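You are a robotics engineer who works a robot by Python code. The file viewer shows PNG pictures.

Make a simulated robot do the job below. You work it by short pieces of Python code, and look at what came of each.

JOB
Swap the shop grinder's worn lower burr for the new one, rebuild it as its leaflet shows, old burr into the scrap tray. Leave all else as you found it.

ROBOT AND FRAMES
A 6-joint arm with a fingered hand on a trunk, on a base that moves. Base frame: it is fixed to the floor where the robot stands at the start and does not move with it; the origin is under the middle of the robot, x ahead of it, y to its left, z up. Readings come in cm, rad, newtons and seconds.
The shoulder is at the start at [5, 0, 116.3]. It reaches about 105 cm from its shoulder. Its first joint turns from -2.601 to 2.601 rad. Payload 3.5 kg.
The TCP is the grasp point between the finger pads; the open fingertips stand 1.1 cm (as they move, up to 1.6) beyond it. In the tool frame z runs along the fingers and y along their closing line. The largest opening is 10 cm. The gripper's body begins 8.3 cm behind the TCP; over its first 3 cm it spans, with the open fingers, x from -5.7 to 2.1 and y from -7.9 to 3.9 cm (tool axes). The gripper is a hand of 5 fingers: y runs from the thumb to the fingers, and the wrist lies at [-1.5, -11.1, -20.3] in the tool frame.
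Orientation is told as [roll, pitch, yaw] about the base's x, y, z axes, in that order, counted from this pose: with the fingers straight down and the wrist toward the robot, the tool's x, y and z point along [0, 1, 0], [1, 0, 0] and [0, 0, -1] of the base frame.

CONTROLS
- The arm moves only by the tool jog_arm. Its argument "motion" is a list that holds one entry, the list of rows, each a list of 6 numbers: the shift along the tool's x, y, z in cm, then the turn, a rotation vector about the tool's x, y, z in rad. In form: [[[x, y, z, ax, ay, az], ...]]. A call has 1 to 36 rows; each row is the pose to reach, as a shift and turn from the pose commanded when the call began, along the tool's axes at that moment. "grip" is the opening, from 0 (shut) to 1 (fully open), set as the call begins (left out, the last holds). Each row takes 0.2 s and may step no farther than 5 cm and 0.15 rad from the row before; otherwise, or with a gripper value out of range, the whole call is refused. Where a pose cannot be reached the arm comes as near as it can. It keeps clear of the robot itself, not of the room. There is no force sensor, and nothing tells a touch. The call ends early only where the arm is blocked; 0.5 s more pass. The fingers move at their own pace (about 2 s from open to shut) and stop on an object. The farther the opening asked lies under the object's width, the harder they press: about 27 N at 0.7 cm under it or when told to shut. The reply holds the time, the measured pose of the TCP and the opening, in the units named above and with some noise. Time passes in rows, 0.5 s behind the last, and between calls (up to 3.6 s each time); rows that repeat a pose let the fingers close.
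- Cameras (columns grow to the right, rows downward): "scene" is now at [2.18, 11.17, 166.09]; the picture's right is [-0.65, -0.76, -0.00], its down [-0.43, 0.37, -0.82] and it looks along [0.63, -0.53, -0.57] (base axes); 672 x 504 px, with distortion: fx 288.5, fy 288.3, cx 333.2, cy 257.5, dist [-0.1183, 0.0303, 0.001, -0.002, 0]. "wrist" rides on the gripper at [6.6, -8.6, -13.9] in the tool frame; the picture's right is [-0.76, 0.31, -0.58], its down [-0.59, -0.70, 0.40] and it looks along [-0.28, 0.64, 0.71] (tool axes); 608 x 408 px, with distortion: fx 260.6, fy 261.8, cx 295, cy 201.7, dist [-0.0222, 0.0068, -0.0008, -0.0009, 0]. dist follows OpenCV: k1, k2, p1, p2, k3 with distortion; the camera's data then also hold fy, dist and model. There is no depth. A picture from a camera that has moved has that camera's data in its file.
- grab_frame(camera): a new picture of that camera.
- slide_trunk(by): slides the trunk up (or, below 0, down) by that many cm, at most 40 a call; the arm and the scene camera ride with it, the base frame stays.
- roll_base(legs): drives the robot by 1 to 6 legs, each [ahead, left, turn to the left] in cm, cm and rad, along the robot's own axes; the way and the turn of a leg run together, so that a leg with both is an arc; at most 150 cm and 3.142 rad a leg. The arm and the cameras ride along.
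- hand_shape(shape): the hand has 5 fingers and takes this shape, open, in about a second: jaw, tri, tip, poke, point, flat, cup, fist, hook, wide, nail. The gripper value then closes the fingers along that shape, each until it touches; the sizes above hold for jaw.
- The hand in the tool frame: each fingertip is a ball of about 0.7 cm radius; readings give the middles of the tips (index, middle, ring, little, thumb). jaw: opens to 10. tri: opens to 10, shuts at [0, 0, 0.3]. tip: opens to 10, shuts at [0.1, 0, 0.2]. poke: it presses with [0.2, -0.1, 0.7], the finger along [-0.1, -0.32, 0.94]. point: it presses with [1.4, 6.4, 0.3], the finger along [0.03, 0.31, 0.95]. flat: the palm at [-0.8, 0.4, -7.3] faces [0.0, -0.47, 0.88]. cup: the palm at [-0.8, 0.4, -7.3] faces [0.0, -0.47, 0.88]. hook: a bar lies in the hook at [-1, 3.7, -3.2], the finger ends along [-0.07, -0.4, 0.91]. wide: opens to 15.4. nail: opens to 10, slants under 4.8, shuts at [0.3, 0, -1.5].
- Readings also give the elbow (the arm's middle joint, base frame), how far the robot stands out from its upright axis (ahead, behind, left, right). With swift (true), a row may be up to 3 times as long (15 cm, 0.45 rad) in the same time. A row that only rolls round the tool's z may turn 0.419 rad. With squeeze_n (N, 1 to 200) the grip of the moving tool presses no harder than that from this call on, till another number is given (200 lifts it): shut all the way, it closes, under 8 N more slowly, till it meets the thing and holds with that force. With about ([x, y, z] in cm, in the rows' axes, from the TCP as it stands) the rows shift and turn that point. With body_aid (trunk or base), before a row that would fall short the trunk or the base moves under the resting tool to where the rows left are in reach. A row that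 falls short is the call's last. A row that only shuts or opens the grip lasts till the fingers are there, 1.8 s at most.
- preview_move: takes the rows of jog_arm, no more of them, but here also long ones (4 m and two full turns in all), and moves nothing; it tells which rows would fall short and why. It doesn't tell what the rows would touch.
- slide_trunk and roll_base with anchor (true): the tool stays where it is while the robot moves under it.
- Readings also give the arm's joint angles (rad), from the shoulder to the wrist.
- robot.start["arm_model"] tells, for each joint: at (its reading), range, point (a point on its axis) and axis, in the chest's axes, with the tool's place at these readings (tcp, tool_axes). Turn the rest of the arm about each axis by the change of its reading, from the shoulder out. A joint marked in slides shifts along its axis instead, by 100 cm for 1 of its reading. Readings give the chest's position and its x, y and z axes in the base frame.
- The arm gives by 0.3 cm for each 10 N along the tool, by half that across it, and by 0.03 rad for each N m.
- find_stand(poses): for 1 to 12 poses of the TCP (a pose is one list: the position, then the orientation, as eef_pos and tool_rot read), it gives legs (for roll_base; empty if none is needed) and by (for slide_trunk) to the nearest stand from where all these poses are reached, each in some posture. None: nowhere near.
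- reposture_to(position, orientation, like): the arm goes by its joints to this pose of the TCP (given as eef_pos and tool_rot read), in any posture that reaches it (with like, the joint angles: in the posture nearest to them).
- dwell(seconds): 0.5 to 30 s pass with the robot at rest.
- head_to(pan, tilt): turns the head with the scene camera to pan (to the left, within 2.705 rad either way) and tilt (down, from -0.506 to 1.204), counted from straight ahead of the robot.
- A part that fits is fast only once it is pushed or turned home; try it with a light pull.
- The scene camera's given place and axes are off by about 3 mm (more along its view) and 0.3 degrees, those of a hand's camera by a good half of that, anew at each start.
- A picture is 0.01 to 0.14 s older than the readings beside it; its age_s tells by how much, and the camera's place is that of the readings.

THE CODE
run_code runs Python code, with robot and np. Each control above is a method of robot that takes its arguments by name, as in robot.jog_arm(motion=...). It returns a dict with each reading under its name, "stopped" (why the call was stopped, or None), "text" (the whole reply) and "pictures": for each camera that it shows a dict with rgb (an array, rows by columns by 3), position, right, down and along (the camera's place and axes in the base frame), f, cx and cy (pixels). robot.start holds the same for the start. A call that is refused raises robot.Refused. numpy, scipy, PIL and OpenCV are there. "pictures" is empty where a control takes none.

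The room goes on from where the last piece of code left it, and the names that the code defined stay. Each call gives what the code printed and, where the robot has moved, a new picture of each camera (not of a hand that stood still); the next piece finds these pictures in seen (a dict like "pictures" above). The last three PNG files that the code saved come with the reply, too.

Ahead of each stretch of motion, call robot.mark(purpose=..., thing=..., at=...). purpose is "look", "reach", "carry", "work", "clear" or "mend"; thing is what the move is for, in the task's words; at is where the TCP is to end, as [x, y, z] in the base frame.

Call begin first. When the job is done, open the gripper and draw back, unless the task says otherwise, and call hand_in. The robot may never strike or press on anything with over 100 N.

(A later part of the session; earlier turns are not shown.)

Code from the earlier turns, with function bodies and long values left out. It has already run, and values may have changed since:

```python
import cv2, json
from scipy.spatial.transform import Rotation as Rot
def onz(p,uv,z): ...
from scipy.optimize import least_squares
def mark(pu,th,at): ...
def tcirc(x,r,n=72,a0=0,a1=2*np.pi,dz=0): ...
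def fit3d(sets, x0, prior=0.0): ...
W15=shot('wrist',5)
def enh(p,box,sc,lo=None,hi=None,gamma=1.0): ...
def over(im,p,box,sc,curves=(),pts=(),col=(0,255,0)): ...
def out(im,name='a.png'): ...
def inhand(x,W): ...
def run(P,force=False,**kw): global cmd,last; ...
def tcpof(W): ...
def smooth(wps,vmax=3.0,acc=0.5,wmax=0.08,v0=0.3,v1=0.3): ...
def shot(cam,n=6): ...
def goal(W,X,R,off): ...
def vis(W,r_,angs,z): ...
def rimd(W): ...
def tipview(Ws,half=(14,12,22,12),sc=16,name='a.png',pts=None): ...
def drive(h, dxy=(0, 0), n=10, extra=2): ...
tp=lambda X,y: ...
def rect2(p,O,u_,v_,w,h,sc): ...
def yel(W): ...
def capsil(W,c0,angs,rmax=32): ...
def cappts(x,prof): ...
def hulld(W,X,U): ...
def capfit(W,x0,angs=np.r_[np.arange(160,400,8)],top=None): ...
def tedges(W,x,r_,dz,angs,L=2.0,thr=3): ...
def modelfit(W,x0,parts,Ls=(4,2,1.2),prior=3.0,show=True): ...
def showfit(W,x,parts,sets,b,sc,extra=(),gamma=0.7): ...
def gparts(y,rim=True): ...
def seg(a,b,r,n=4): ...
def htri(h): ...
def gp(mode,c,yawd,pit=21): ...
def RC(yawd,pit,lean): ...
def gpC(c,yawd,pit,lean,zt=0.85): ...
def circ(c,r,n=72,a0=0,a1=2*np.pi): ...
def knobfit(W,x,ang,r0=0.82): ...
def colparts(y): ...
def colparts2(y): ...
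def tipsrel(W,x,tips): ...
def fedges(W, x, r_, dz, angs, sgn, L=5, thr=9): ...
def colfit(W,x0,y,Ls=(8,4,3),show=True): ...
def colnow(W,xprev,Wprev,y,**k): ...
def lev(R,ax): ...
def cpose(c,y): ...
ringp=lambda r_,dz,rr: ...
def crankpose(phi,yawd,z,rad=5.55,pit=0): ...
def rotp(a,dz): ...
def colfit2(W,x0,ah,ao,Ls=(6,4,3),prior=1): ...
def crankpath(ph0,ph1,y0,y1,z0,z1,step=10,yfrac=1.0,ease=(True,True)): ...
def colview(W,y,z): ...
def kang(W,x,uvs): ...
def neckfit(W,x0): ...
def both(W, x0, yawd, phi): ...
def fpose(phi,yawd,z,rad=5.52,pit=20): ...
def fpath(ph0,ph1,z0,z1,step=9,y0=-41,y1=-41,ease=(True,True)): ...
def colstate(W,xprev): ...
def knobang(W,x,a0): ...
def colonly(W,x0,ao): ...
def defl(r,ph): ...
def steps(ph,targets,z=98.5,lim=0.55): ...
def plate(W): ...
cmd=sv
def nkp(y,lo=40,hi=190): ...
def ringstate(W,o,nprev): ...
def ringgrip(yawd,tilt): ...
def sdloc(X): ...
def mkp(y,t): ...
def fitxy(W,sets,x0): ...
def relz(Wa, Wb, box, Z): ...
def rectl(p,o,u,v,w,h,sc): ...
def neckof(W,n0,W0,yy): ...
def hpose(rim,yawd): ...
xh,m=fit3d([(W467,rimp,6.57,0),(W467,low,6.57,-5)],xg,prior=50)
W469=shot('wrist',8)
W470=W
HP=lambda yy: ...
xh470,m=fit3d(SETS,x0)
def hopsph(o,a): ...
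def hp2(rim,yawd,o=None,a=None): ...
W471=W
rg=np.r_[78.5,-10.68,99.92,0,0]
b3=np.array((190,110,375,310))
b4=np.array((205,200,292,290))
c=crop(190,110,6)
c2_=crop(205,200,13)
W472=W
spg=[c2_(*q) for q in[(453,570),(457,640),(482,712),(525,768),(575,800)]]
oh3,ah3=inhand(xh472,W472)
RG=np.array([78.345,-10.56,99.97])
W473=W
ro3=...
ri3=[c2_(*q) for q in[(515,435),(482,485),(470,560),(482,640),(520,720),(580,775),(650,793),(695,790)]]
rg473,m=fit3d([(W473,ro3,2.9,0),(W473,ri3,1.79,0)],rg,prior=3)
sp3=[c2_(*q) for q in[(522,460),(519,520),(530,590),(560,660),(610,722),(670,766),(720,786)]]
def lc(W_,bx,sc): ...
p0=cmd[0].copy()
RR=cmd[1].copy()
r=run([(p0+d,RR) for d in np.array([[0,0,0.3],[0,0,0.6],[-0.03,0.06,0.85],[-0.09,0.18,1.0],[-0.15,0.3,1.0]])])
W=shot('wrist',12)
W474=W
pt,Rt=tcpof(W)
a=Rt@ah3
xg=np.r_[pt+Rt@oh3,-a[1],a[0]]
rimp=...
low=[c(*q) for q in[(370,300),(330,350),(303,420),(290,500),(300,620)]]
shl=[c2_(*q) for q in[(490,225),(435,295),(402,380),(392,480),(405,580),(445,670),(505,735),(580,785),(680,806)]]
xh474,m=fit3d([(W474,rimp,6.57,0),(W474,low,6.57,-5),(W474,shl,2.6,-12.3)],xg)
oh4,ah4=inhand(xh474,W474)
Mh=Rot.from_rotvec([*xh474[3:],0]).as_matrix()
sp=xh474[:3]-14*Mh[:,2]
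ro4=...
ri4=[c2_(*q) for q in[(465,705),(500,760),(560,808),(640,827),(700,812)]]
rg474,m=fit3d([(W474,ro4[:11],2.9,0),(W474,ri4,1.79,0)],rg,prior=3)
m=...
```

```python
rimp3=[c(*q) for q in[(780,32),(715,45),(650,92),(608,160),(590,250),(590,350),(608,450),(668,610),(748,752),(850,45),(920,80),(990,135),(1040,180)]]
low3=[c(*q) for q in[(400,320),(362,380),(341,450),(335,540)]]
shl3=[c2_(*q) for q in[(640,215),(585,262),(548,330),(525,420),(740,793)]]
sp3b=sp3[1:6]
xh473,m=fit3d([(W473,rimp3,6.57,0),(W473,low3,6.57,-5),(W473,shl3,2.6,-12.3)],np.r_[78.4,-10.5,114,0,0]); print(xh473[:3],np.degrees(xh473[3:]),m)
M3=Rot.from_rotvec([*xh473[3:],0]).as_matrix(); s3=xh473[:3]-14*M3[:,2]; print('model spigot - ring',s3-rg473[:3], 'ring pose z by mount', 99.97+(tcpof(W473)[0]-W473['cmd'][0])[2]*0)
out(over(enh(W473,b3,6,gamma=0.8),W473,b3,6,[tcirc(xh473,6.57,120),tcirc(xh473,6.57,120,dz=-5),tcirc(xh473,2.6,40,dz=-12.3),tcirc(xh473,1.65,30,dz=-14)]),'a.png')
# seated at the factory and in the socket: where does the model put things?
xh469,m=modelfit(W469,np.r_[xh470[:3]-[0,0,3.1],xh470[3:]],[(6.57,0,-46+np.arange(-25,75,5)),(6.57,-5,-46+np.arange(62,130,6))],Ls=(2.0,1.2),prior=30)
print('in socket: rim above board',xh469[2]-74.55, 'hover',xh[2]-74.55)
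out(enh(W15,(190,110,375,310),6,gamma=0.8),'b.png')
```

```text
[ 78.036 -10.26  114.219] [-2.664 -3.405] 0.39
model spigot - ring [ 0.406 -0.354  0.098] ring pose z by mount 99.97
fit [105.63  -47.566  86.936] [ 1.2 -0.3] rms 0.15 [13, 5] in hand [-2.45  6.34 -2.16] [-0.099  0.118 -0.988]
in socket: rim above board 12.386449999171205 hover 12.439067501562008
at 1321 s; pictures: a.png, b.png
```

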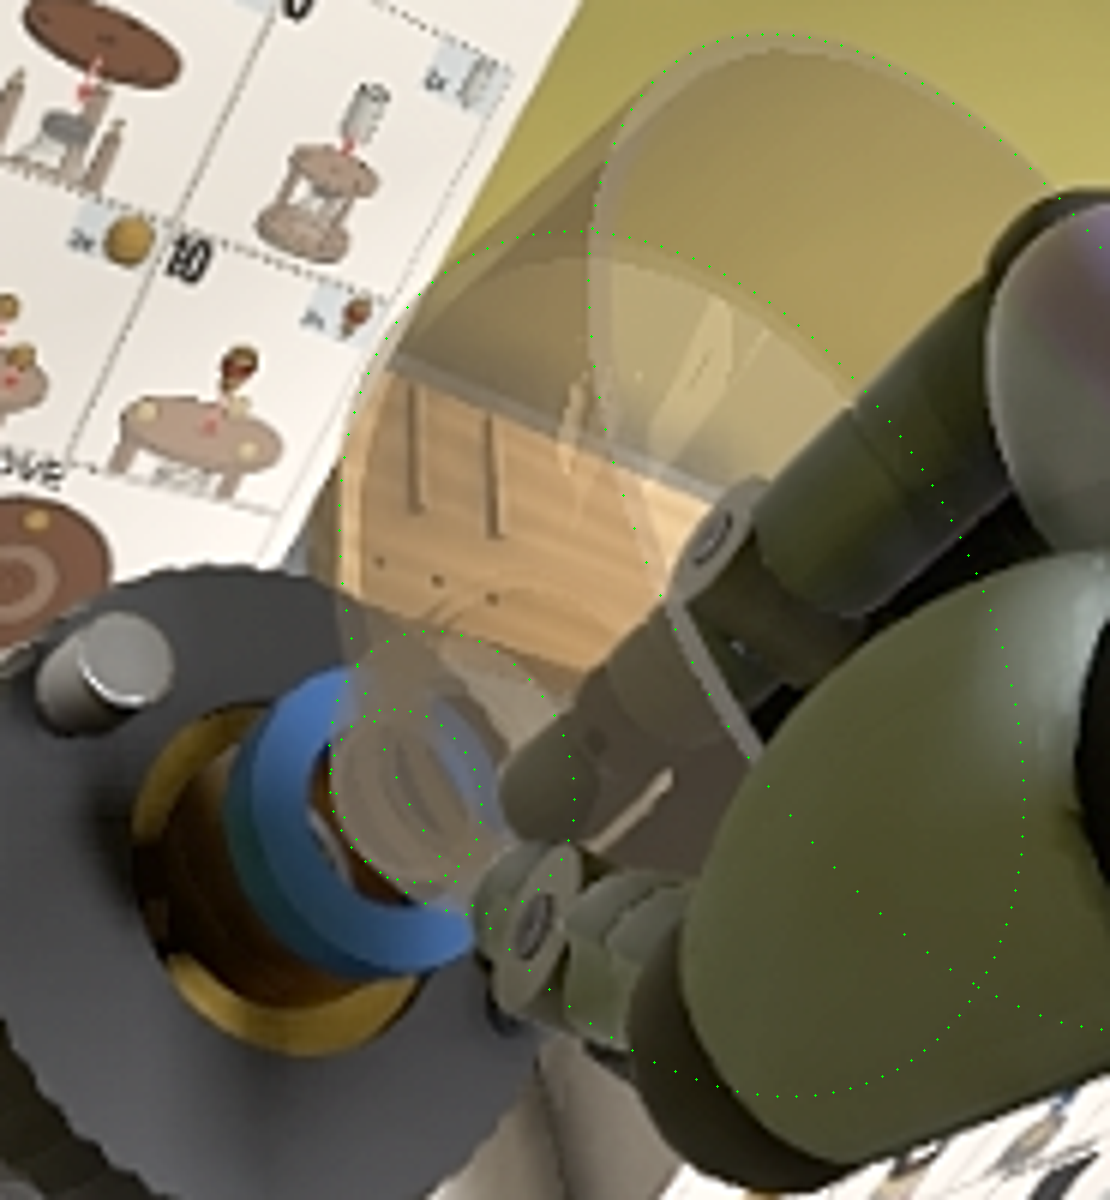

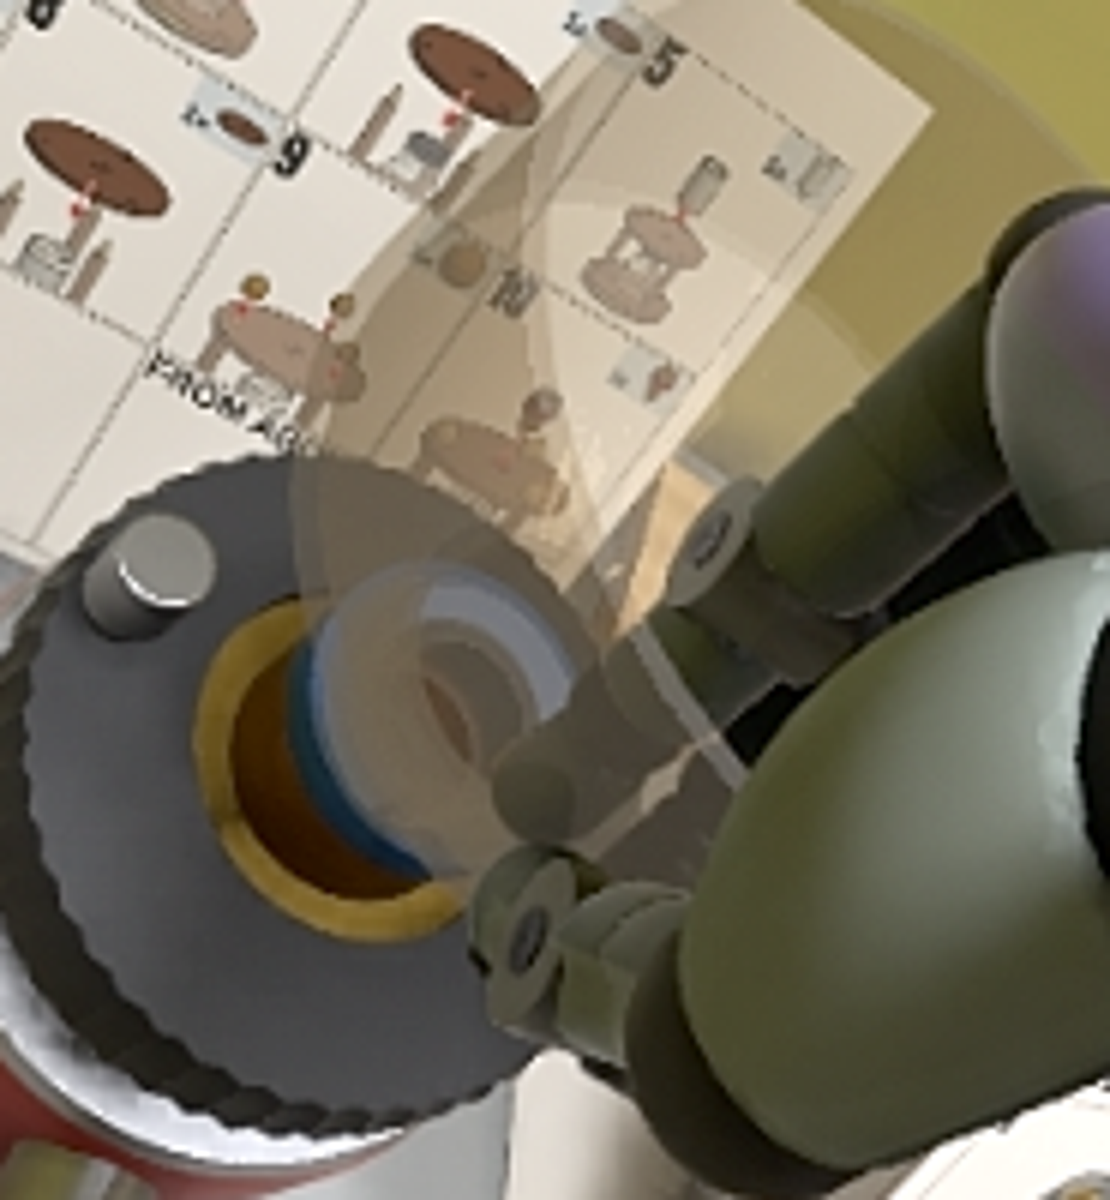

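```python
def truesp(x,W_,bias=0.3):
    M_=Rot.from_rotvec([*x[3:],0]).as_matrix(); s_=x[:3]-14*M_[:,2]; d=s_-W_['position']; return s_+d/abs(d[2])*bias
pt,Rt=tcpof(W474); s4=truesp(xh474,W474)+[0.03,-0.04,0]; osp=Rt.T@(s4-pt); print(s4)
RG=np.array([78.655,-10.565,99.96])
pg,Rg=goal(W474,RG+[0,0,0.3],lev(Rt,ah4),osp); print(pg-cmd[0])
mark('carry','hopper',pg-[0,0,2])
r=run(smooth([(pg,Rg)],vmax=0.3,acc=0.05,wmax=0.01,v0=0.12,v1=0.1)); print(r['fingertips'])
W=shot('wrist',12); W475=W; pt,Rt=tcpof(W); print(pt-cmd[0])
a=Rt@ah4; xg=np.r_[pt+Rt@oh4,-a[1],a[0]]
out(over(enh(W,b4,13,gamma=0.6),W,b4,13,[tcirc(xg,2.6,40,dz=-12.3),tcirc(xg,1.65,30,dz=-14)]),'a.png')
out(over(enh(W,b3,6,gamma=0.8),W,b3,6,[tcirc(xg,6.57,120),tcirc(xg,6.57,120,dz=-5)]),'b.png')
```

```text
[ 78.91   -9.669 100.447]
[ 0.066 -0.848 -0.065]
t 1322.5 pos [ 74.003  -6.707 111.27 ] err [0.028 0.174 0.086] rerr [2. 3. 1.] gap 0.02 q [-0.674, 1.752, 0.0, 0.103, -0.674, -1.491, 1.061]
[[0.76, 0.49, 0.23], [-1.28, 0.2, 0.24], [-2.72, 0.2, 0.02], [-4.27, 1.46, -1.23], [-0.04, -0.78, 0.28]]
[0.151 0.183 0.139]
at 1323 s; pictures: scene, wrist, a.png, b.png
```

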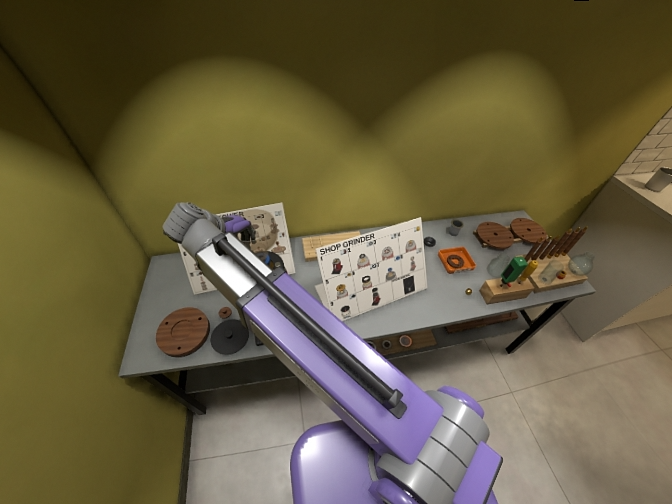

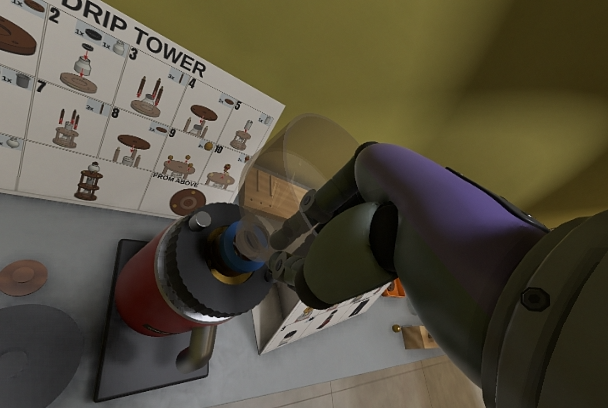

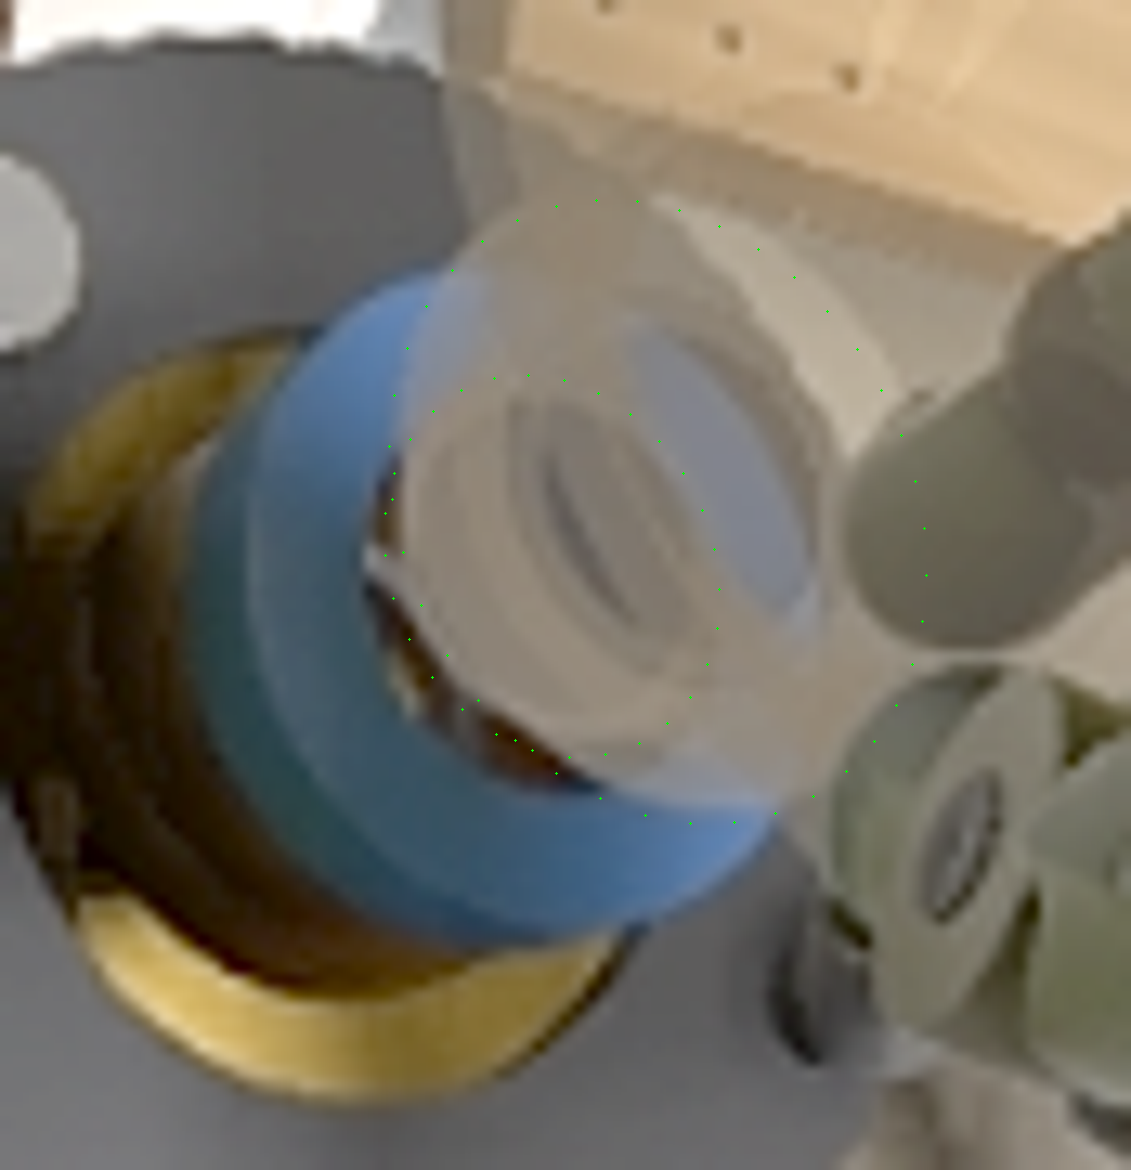

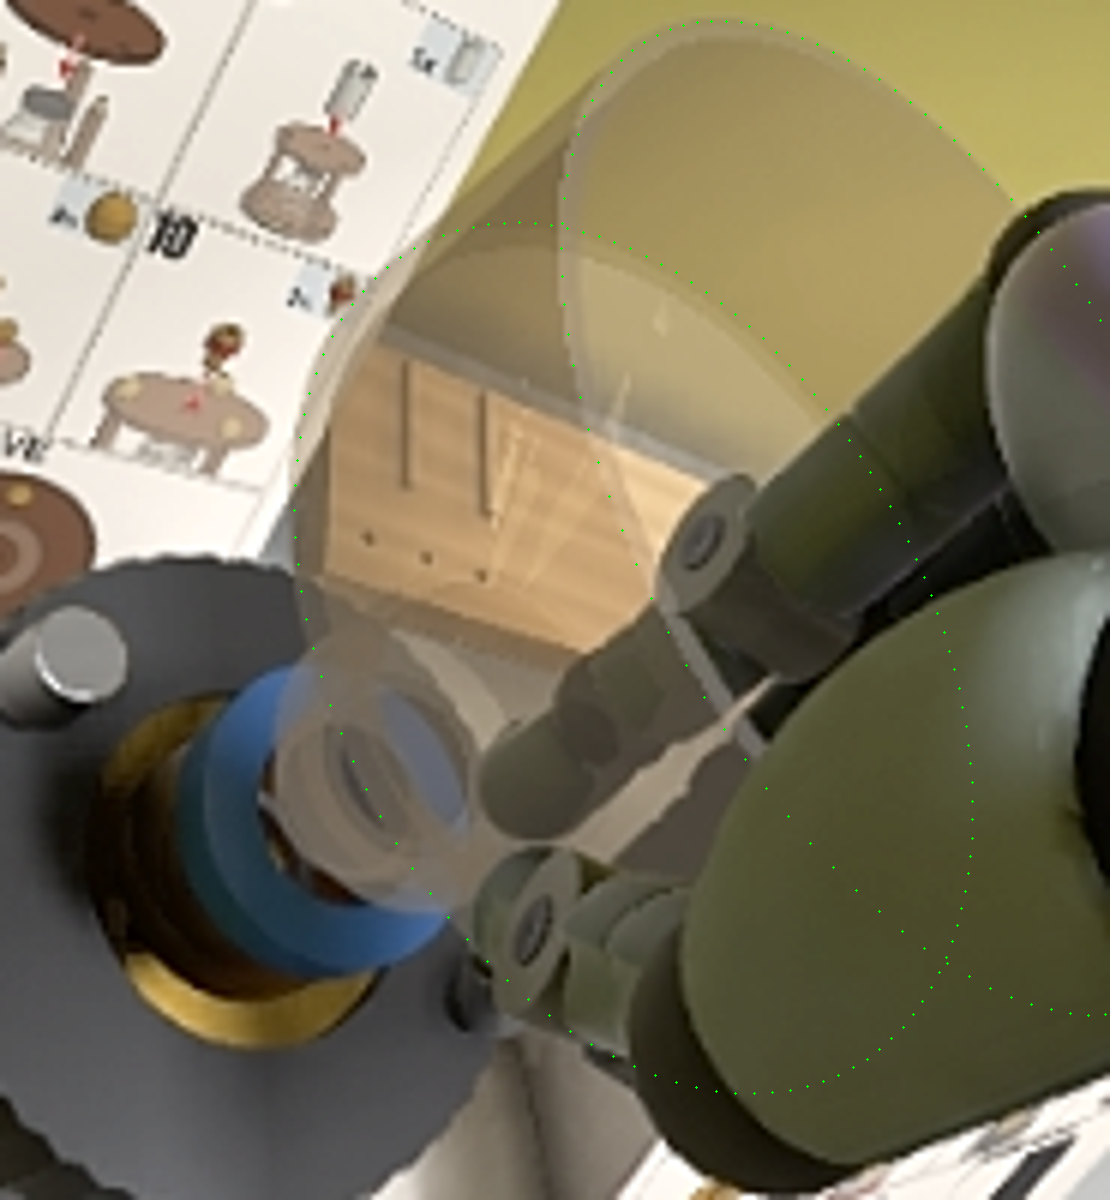

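```python
spg5=[c2_(*q) for q in[(402,500),(404,550),(422,610),(455,668),(498,712),(540,738)]]
shl5=[c2_(*q) for q in[(475,240),(435,295),(410,365),(401,440),(600,785),(670,804),(740,803)]]
ro5=[c2_(*q) for q in[(440,268),(370,292),(305,345),(262,430),(247,540),(262,660),(310,775),(390,865),(480,922),(570,940),(660,920),(735,870),(775,820)]]
ri5=[c2_(*q) for q in[(397,445),(372,500),(364,570),(378,645),(412,715),(465,765),(530,793),(595,792)]]
rg475,m=fit3d([(W475,ro5,2.9,0),(W475,ri5,1.79,0)],rg,prior=1e3); print('ring',rg475[:3],m)
RG,m=fitxy(W475,[(W475,ro5,2.9,0),(W475,ri5,1.79,0)],np.r_[78.5,-10.68,99.93]); RG=RG[:3]; print(RG,m)
xh475,m=fit3d([(W475,rimp,6.57,0),(W475,low,6.57,-5),(W475,shl5*2,2.6,-12.3),(W475,spg5*2,1.65,-14)],xg); print(xh475[:3],np.degrees(xh475[3:]),m)
for bs in (0.1,0.2,0.3,0.4): print(bs,truesp(xh475,W475,bs)-RG)
for h in (0,0.2,0.4,0.6):
    X=np.array([onz(W475,e,RG[2]+h) for e in spg5])[:,:2]-RG[:2]
    o2=least_squares(lambda v:np.linalg.norm(X-v[:2],axis=1)-1.65,[0,0])
    X=np.array([onz(W475,e,RG[2]+h+1.7) for e in shl5])[:,:2]-RG[:2]
    o3=least_squares(lambda v:np.linalg.norm(X-v[:2],axis=1)-v[2],[0,0,2.6]); print(h,o2.x.round(2),np.abs(o2.fun).max().round(3),'shoulder',o3.x.round(2))
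out(over(enh(W,b4,13,gamma=0.6),W,b4,13,[tcirc(xh475,2.6,40,dz=-12.3),tcirc(xh475,1.65,30,dz=-14),circ(RG,2.9),circ(RG,1.79)]),'a.png')
```

```text
ring [ 78.492 -10.379 100.184] 0.28
[ 78.579 -10.518  99.93 ] 0.03673167692846222
[ 78.709 -10.38  114.428] [-0.106 -0.229] 0.55
0.1 [0.23  0.049 0.399]
0.2 [ 0.274 -0.014  0.299]
0.3 [ 0.317 -0.077  0.199]
0.4 [ 0.361 -0.14   0.099]
0 [ 0.36 -0.22] 0.032 shoulder [ 0.4  -0.19  2.66]
0.2 [ 0.28 -0.11] 0.029 shoulder [ 0.31 -0.05  2.64]
0.4 [0.2  0.01] 0.026 shoulder [0.22 0.08 2.62]
0.6 [0.12 0.12] 0.024 shoulder [0.12 0.22 2.59]
at 1323 s; pictures: a.png
```

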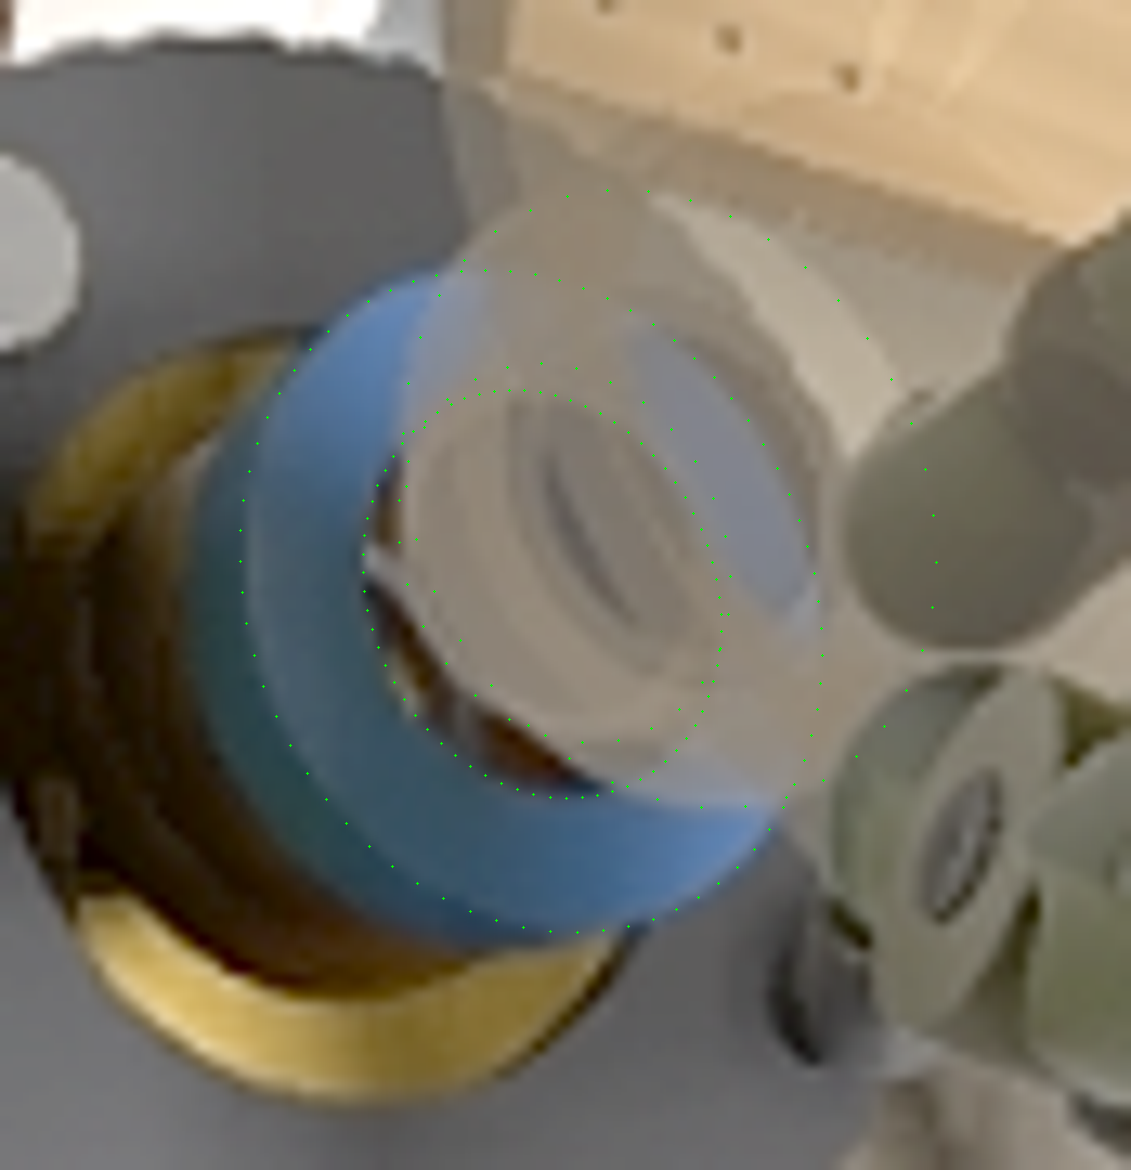

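```python
p0=cmd[0].copy(); RR=cmd[1].copy(); d=np.array([-0.28,0.08,0])
r=run([(p0+d*t-[0,0,z],RR) for t,z in ((0.4,0),(0.8,0),(1,0.03),(1,0.12),(1,0.25),(1,0.4),(1,0.52))]); print(r['fingertips'])
W=shot('wrist',12); W476=W; pt,Rt=tcpof(W); print(pt-cmd[0])
oh5,ah5=inhand(xh475,W475); a=Rt@ah5; xg=np.r_[pt+Rt@oh5,-a[1],a[0]]
out(over(enh(W,b4,13,gamma=0.6),W,b4,13,[tcirc(xg,2.6,40,dz=-12.3),tcirc(xg,1.65,30,dz=-14)]),'a.png')
out(over(enh(W,b3,6,gamma=0.8),W,b3,6,[tcirc(xg,6.57,120),tcirc(xg,6.57,120,dz=-5)]),'b.png')
```

```text
t 1324.6 pos [ 73.8    -6.798 110.93 ] err [0.105 0.003 0.266] rerr [1. 1. 2.] gap 0.02 q [-0.675, 1.745, 0.0, 0.099, -0.677, -1.487, 1.068]
[[0.61, 0.56, 0.24], [-1.2, 0.18, 0.16], [-2.69, 0.13, -0.01], [-4.27, 1.46, -1.23], [-0.02, -0.69, 0.28]]
[ 0.007 -0.091  0.176]
at 1325 s; pictures: scene, wrist, a.png, b.png
```

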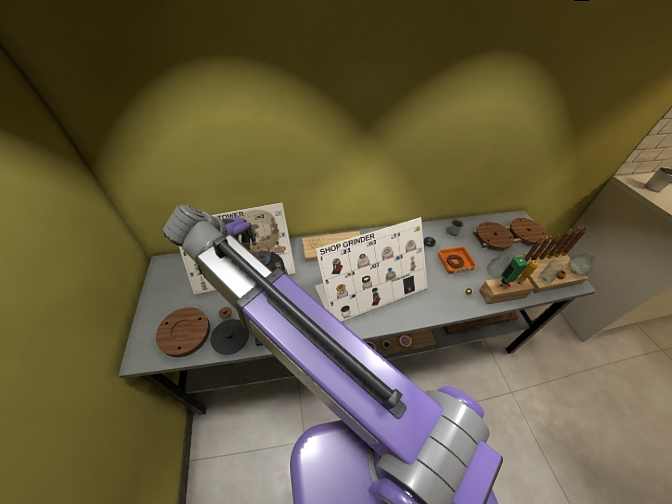

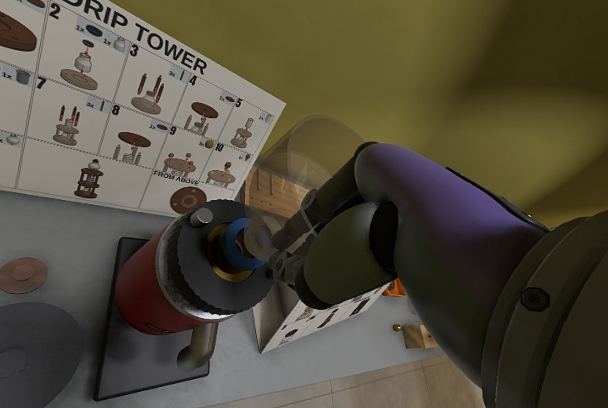

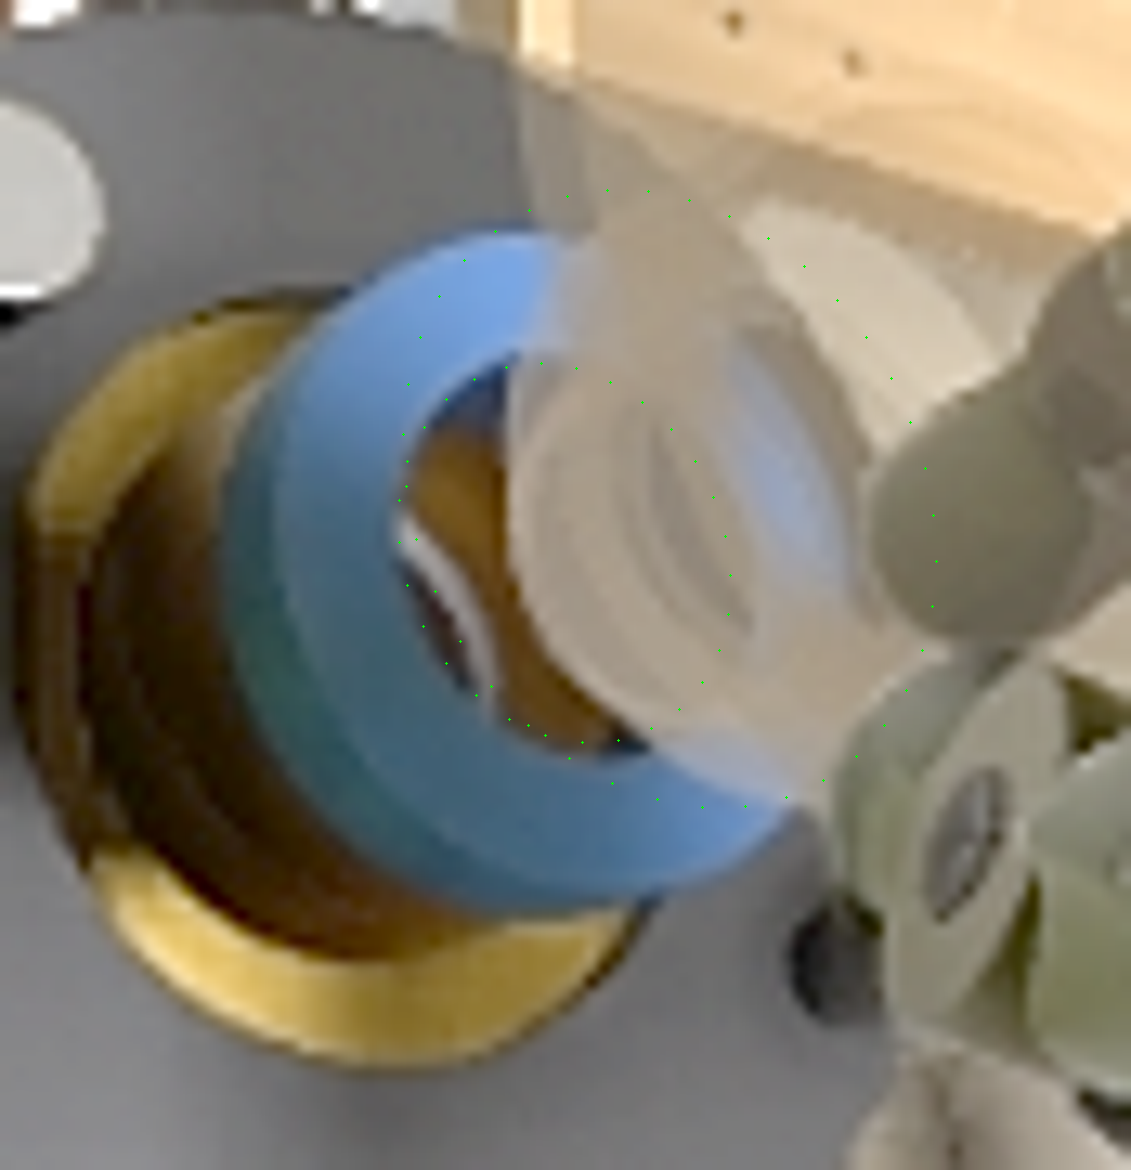

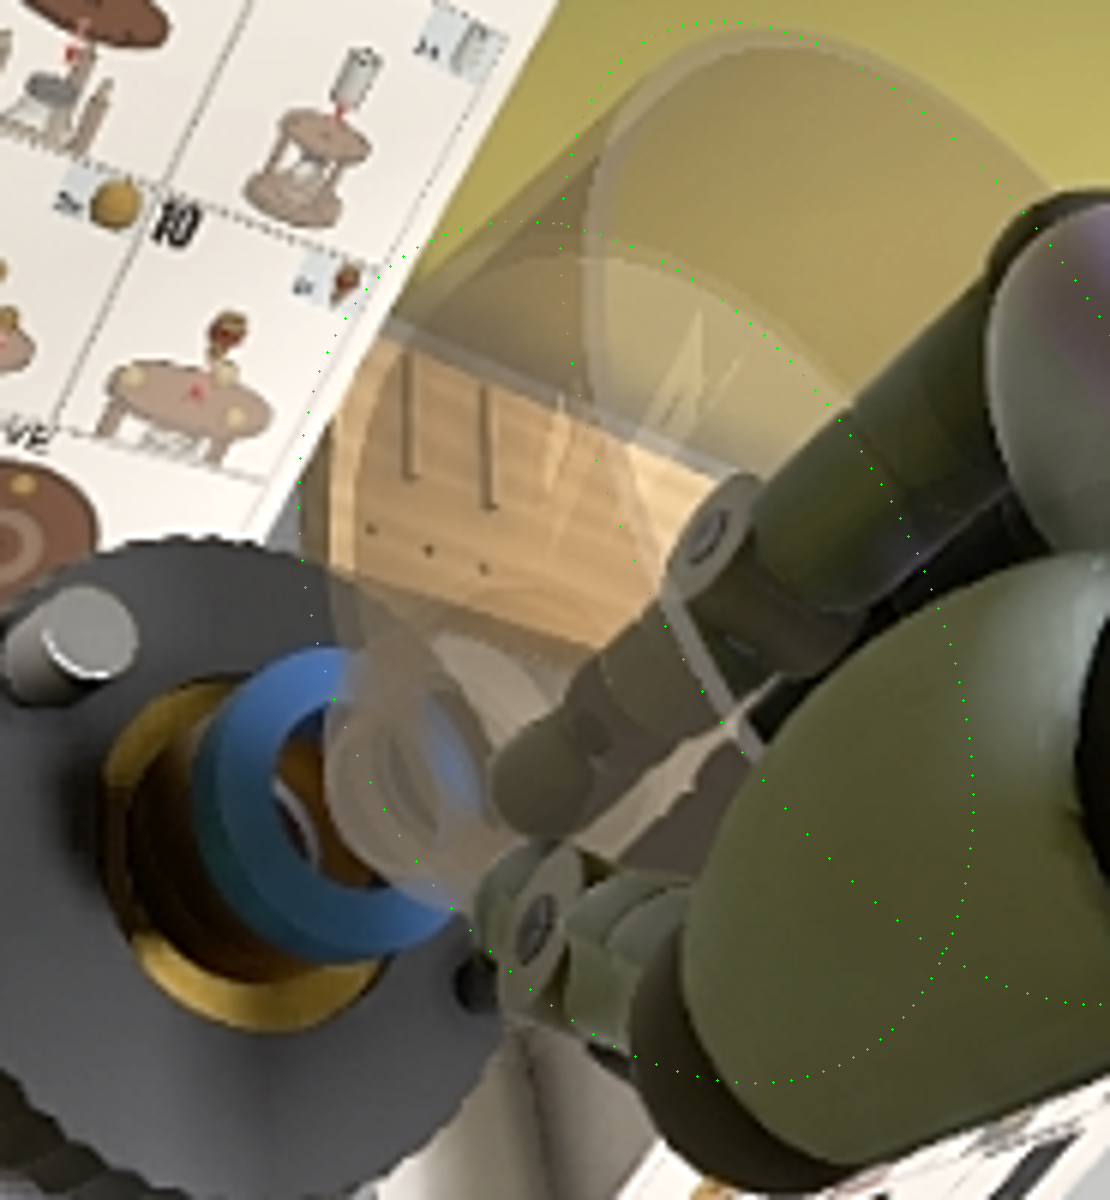

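```python
rimp6=[c(*q) for q in[(775,29),(710,42),(645,88),(602,155),(582,245),(582,345),(602,445),(662,605),(748,757),(850,42),(920,77),(990,132),(1040,178)]]
low6=[c(*q) for q in[(395,315),(355,378),(334,450),(328,540),(338,630)]]
shl6=[c2_(*q) for q in[(560,255),(530,315),(512,385),(690,775),(750,795),(810,805)]]
spg6=[c2_(*q) for q in[(505,490),(508,545),(526,605),(560,662),(605,712)]]
xh476,m=fit3d([(W476,rimp6,6.57,0),(W476,low6,6.57,-5),(W476,shl6,2.6,-12.3),(W476,spg6,1.65,-14)],np.r_[78.4,-10.9,114,0,0]); print(xh476[:3],np.degrees(xh476[3:]),m,*inhand(xh476,W476))
ro6=[c2_(*q) for q in[(510,229),(420,245),(345,298),(295,380),(274,490),(288,610),(335,725),(415,820),(510,880),(610,900),(700,880),(775,825)]]
ri6=[c2_(*q) for q in[(500,358),(440,395),(402,460),(393,540),(410,615),(450,685),(510,735),(580,757),(640,752)]]
rg476,m=fit3d([(W476,ro6,2.9,0),(W476,ri6,1.79,0)],rg,prior=2); print('ring',rg476[:3],np.degrees(rg476[3:]),m)
RG6,m=fitxy(W476,[(W476,ro6,2.9,0),(W476,ri6,1.79,0)],np.r_[78.5,-10.68,99.96]); RG6=RG6[:3]; print(RG6,m)
for bs in (0,0.15,0.3): print(bs,truesp(xh476,W476,bs)-RG6)
print(inhand(xh473,W473),inhand(xh475,W475))
out(over(enh(W,b3,6,gamma=0.8),W,b3,6,[tcirc(xh476,6.57,120),tcirc(xh476,6.57,120,dz=-5),tcirc(xh476,2.6,40,dz=-12.3),tcirc(xh476,1.65,30,dz=-14)]),'a.png')
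bb_=np.array((255,175,345,300))
out(np.hstack([enh(W_,bb_,5.5,gamma=0.6) for W_ in (W471,W475,W476)]),'b.png')
```

```text
[ 77.945 -10.767 114.328] [-2.615 -2.084] 0.43 [-2.001  5.713 -2.925] [-0.064  0.018 -0.998]
ring [ 78.31  -10.62  100.048] [2.003 0.036] 0.15
[ 78.36 -10.7   99.96] 0.02190157707211958
0 [ 0.094 -0.706  0.392]
0.15 [ 0.162 -0.808  0.242]
0.3 [ 0.229 -0.91   0.092]
(array([-2.095,  5.783, -2.894]), array([-0.061,  0.02 , -0.998])) (array([-1.662,  5.902, -2.57 ]), array([-0.091,  0.064, -0.994]))
at 1325 s; pictures: a.png, b.png
```

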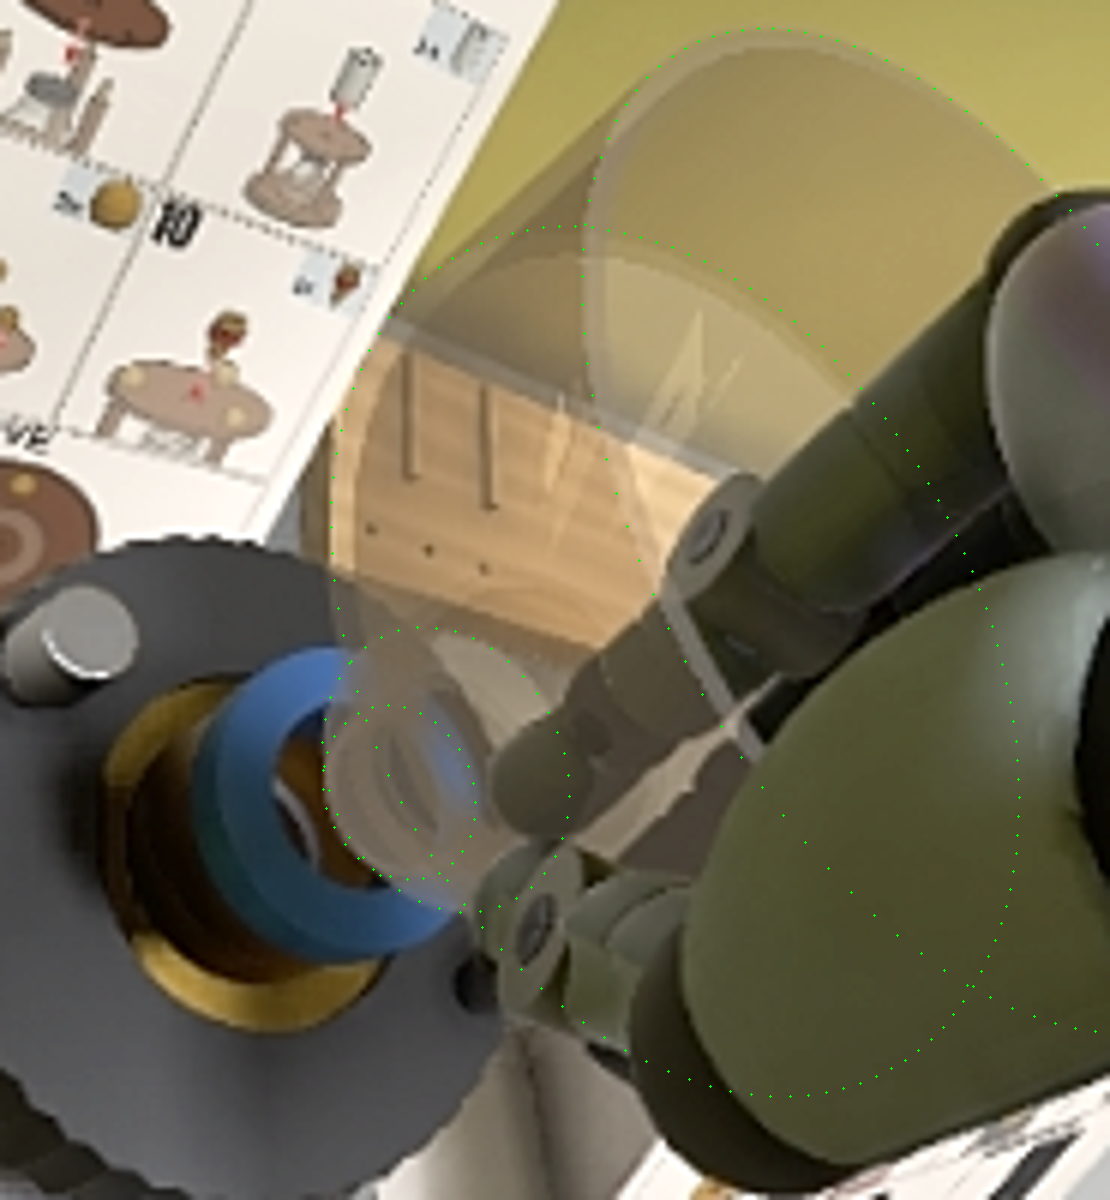

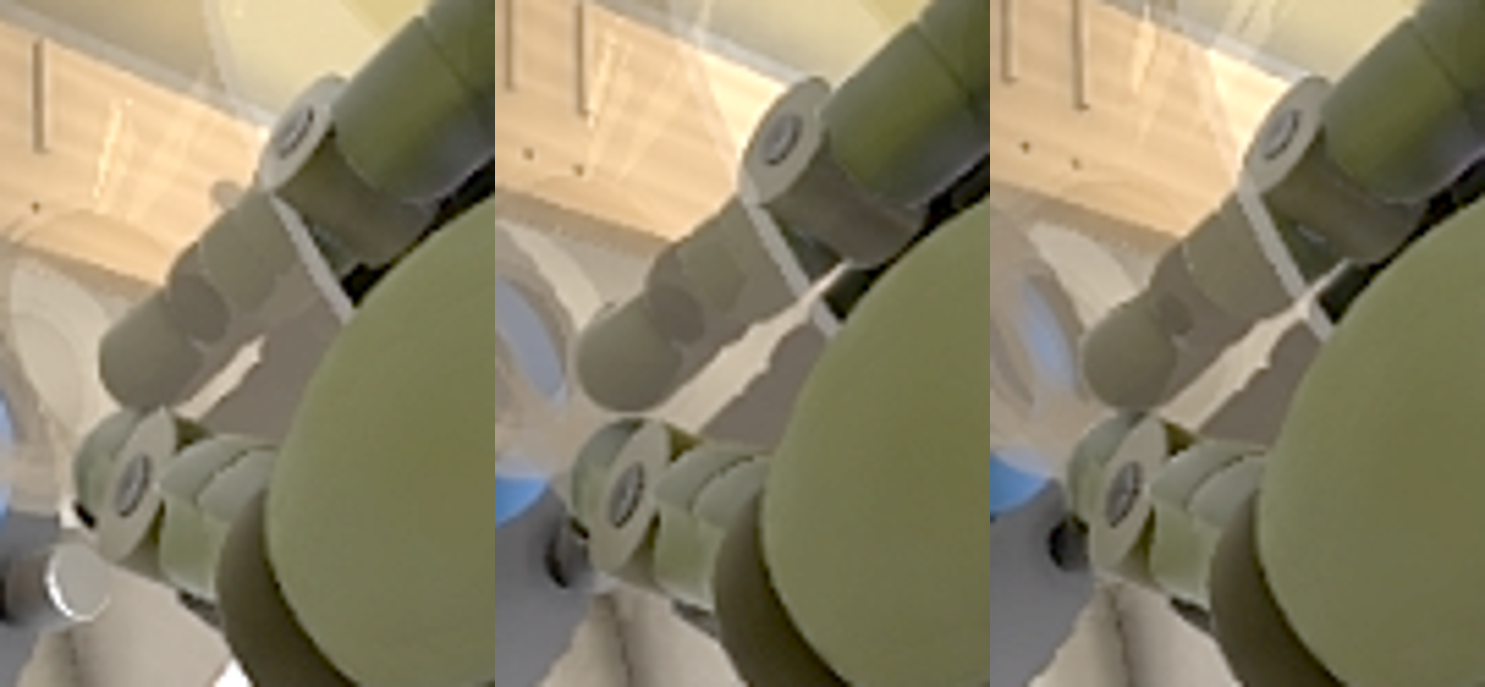

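```python
p0=cmd[0].copy(); d=np.array([-0.32,0.6,0.14])
mark('work','hopper',p0+[-0.2,0.3,-1.6])
r=run([(p0+d*t,RR) for t in (0.2,0.4,0.6,0.8,1.0)]); print(r['fingertips'])
W=shot('wrist',12); W477=W; pt,Rt=tcpof(W); print(pt-cmd[0])
oh6,ah6=inhand(xh476,W476); a=Rt@ah6; xg=np.r_[pt+Rt@oh6,-a[1],a[0]]
out(over(enh(W,b4,13,gamma=0.6),W,b4,13,[tcirc(xg,2.6,40,dz=-12.3),tcirc(xg,1.65,30,dz=-14)]),'a.png')
out(over(enh(W,b3,6,gamma=0.8),W,b3,6,[tcirc(xg,6.57,120),tcirc(xg,6.57,120,dz=-5)]),'b.png')
```

```text
t 1326.1 pos [ 73.561  -6.097 110.99 ] err [0.186 0.104 0.186] rerr [1. 1. 2.] gap 0.02 q [-0.689, 1.747, 0.0, 0.101, -0.681, -1.496, 1.079]
[[0.61, 0.56, 0.24], [-1.2, 0.18, 0.16], [-2.69, 0.13, -0.01], [-4.27, 1.46, -1.23], [-0.02, -0.69, 0.28]]
[-0.022  0.08   0.18 ]
at 1326 s; pictures: scene, wrist, a.png, b.png
```

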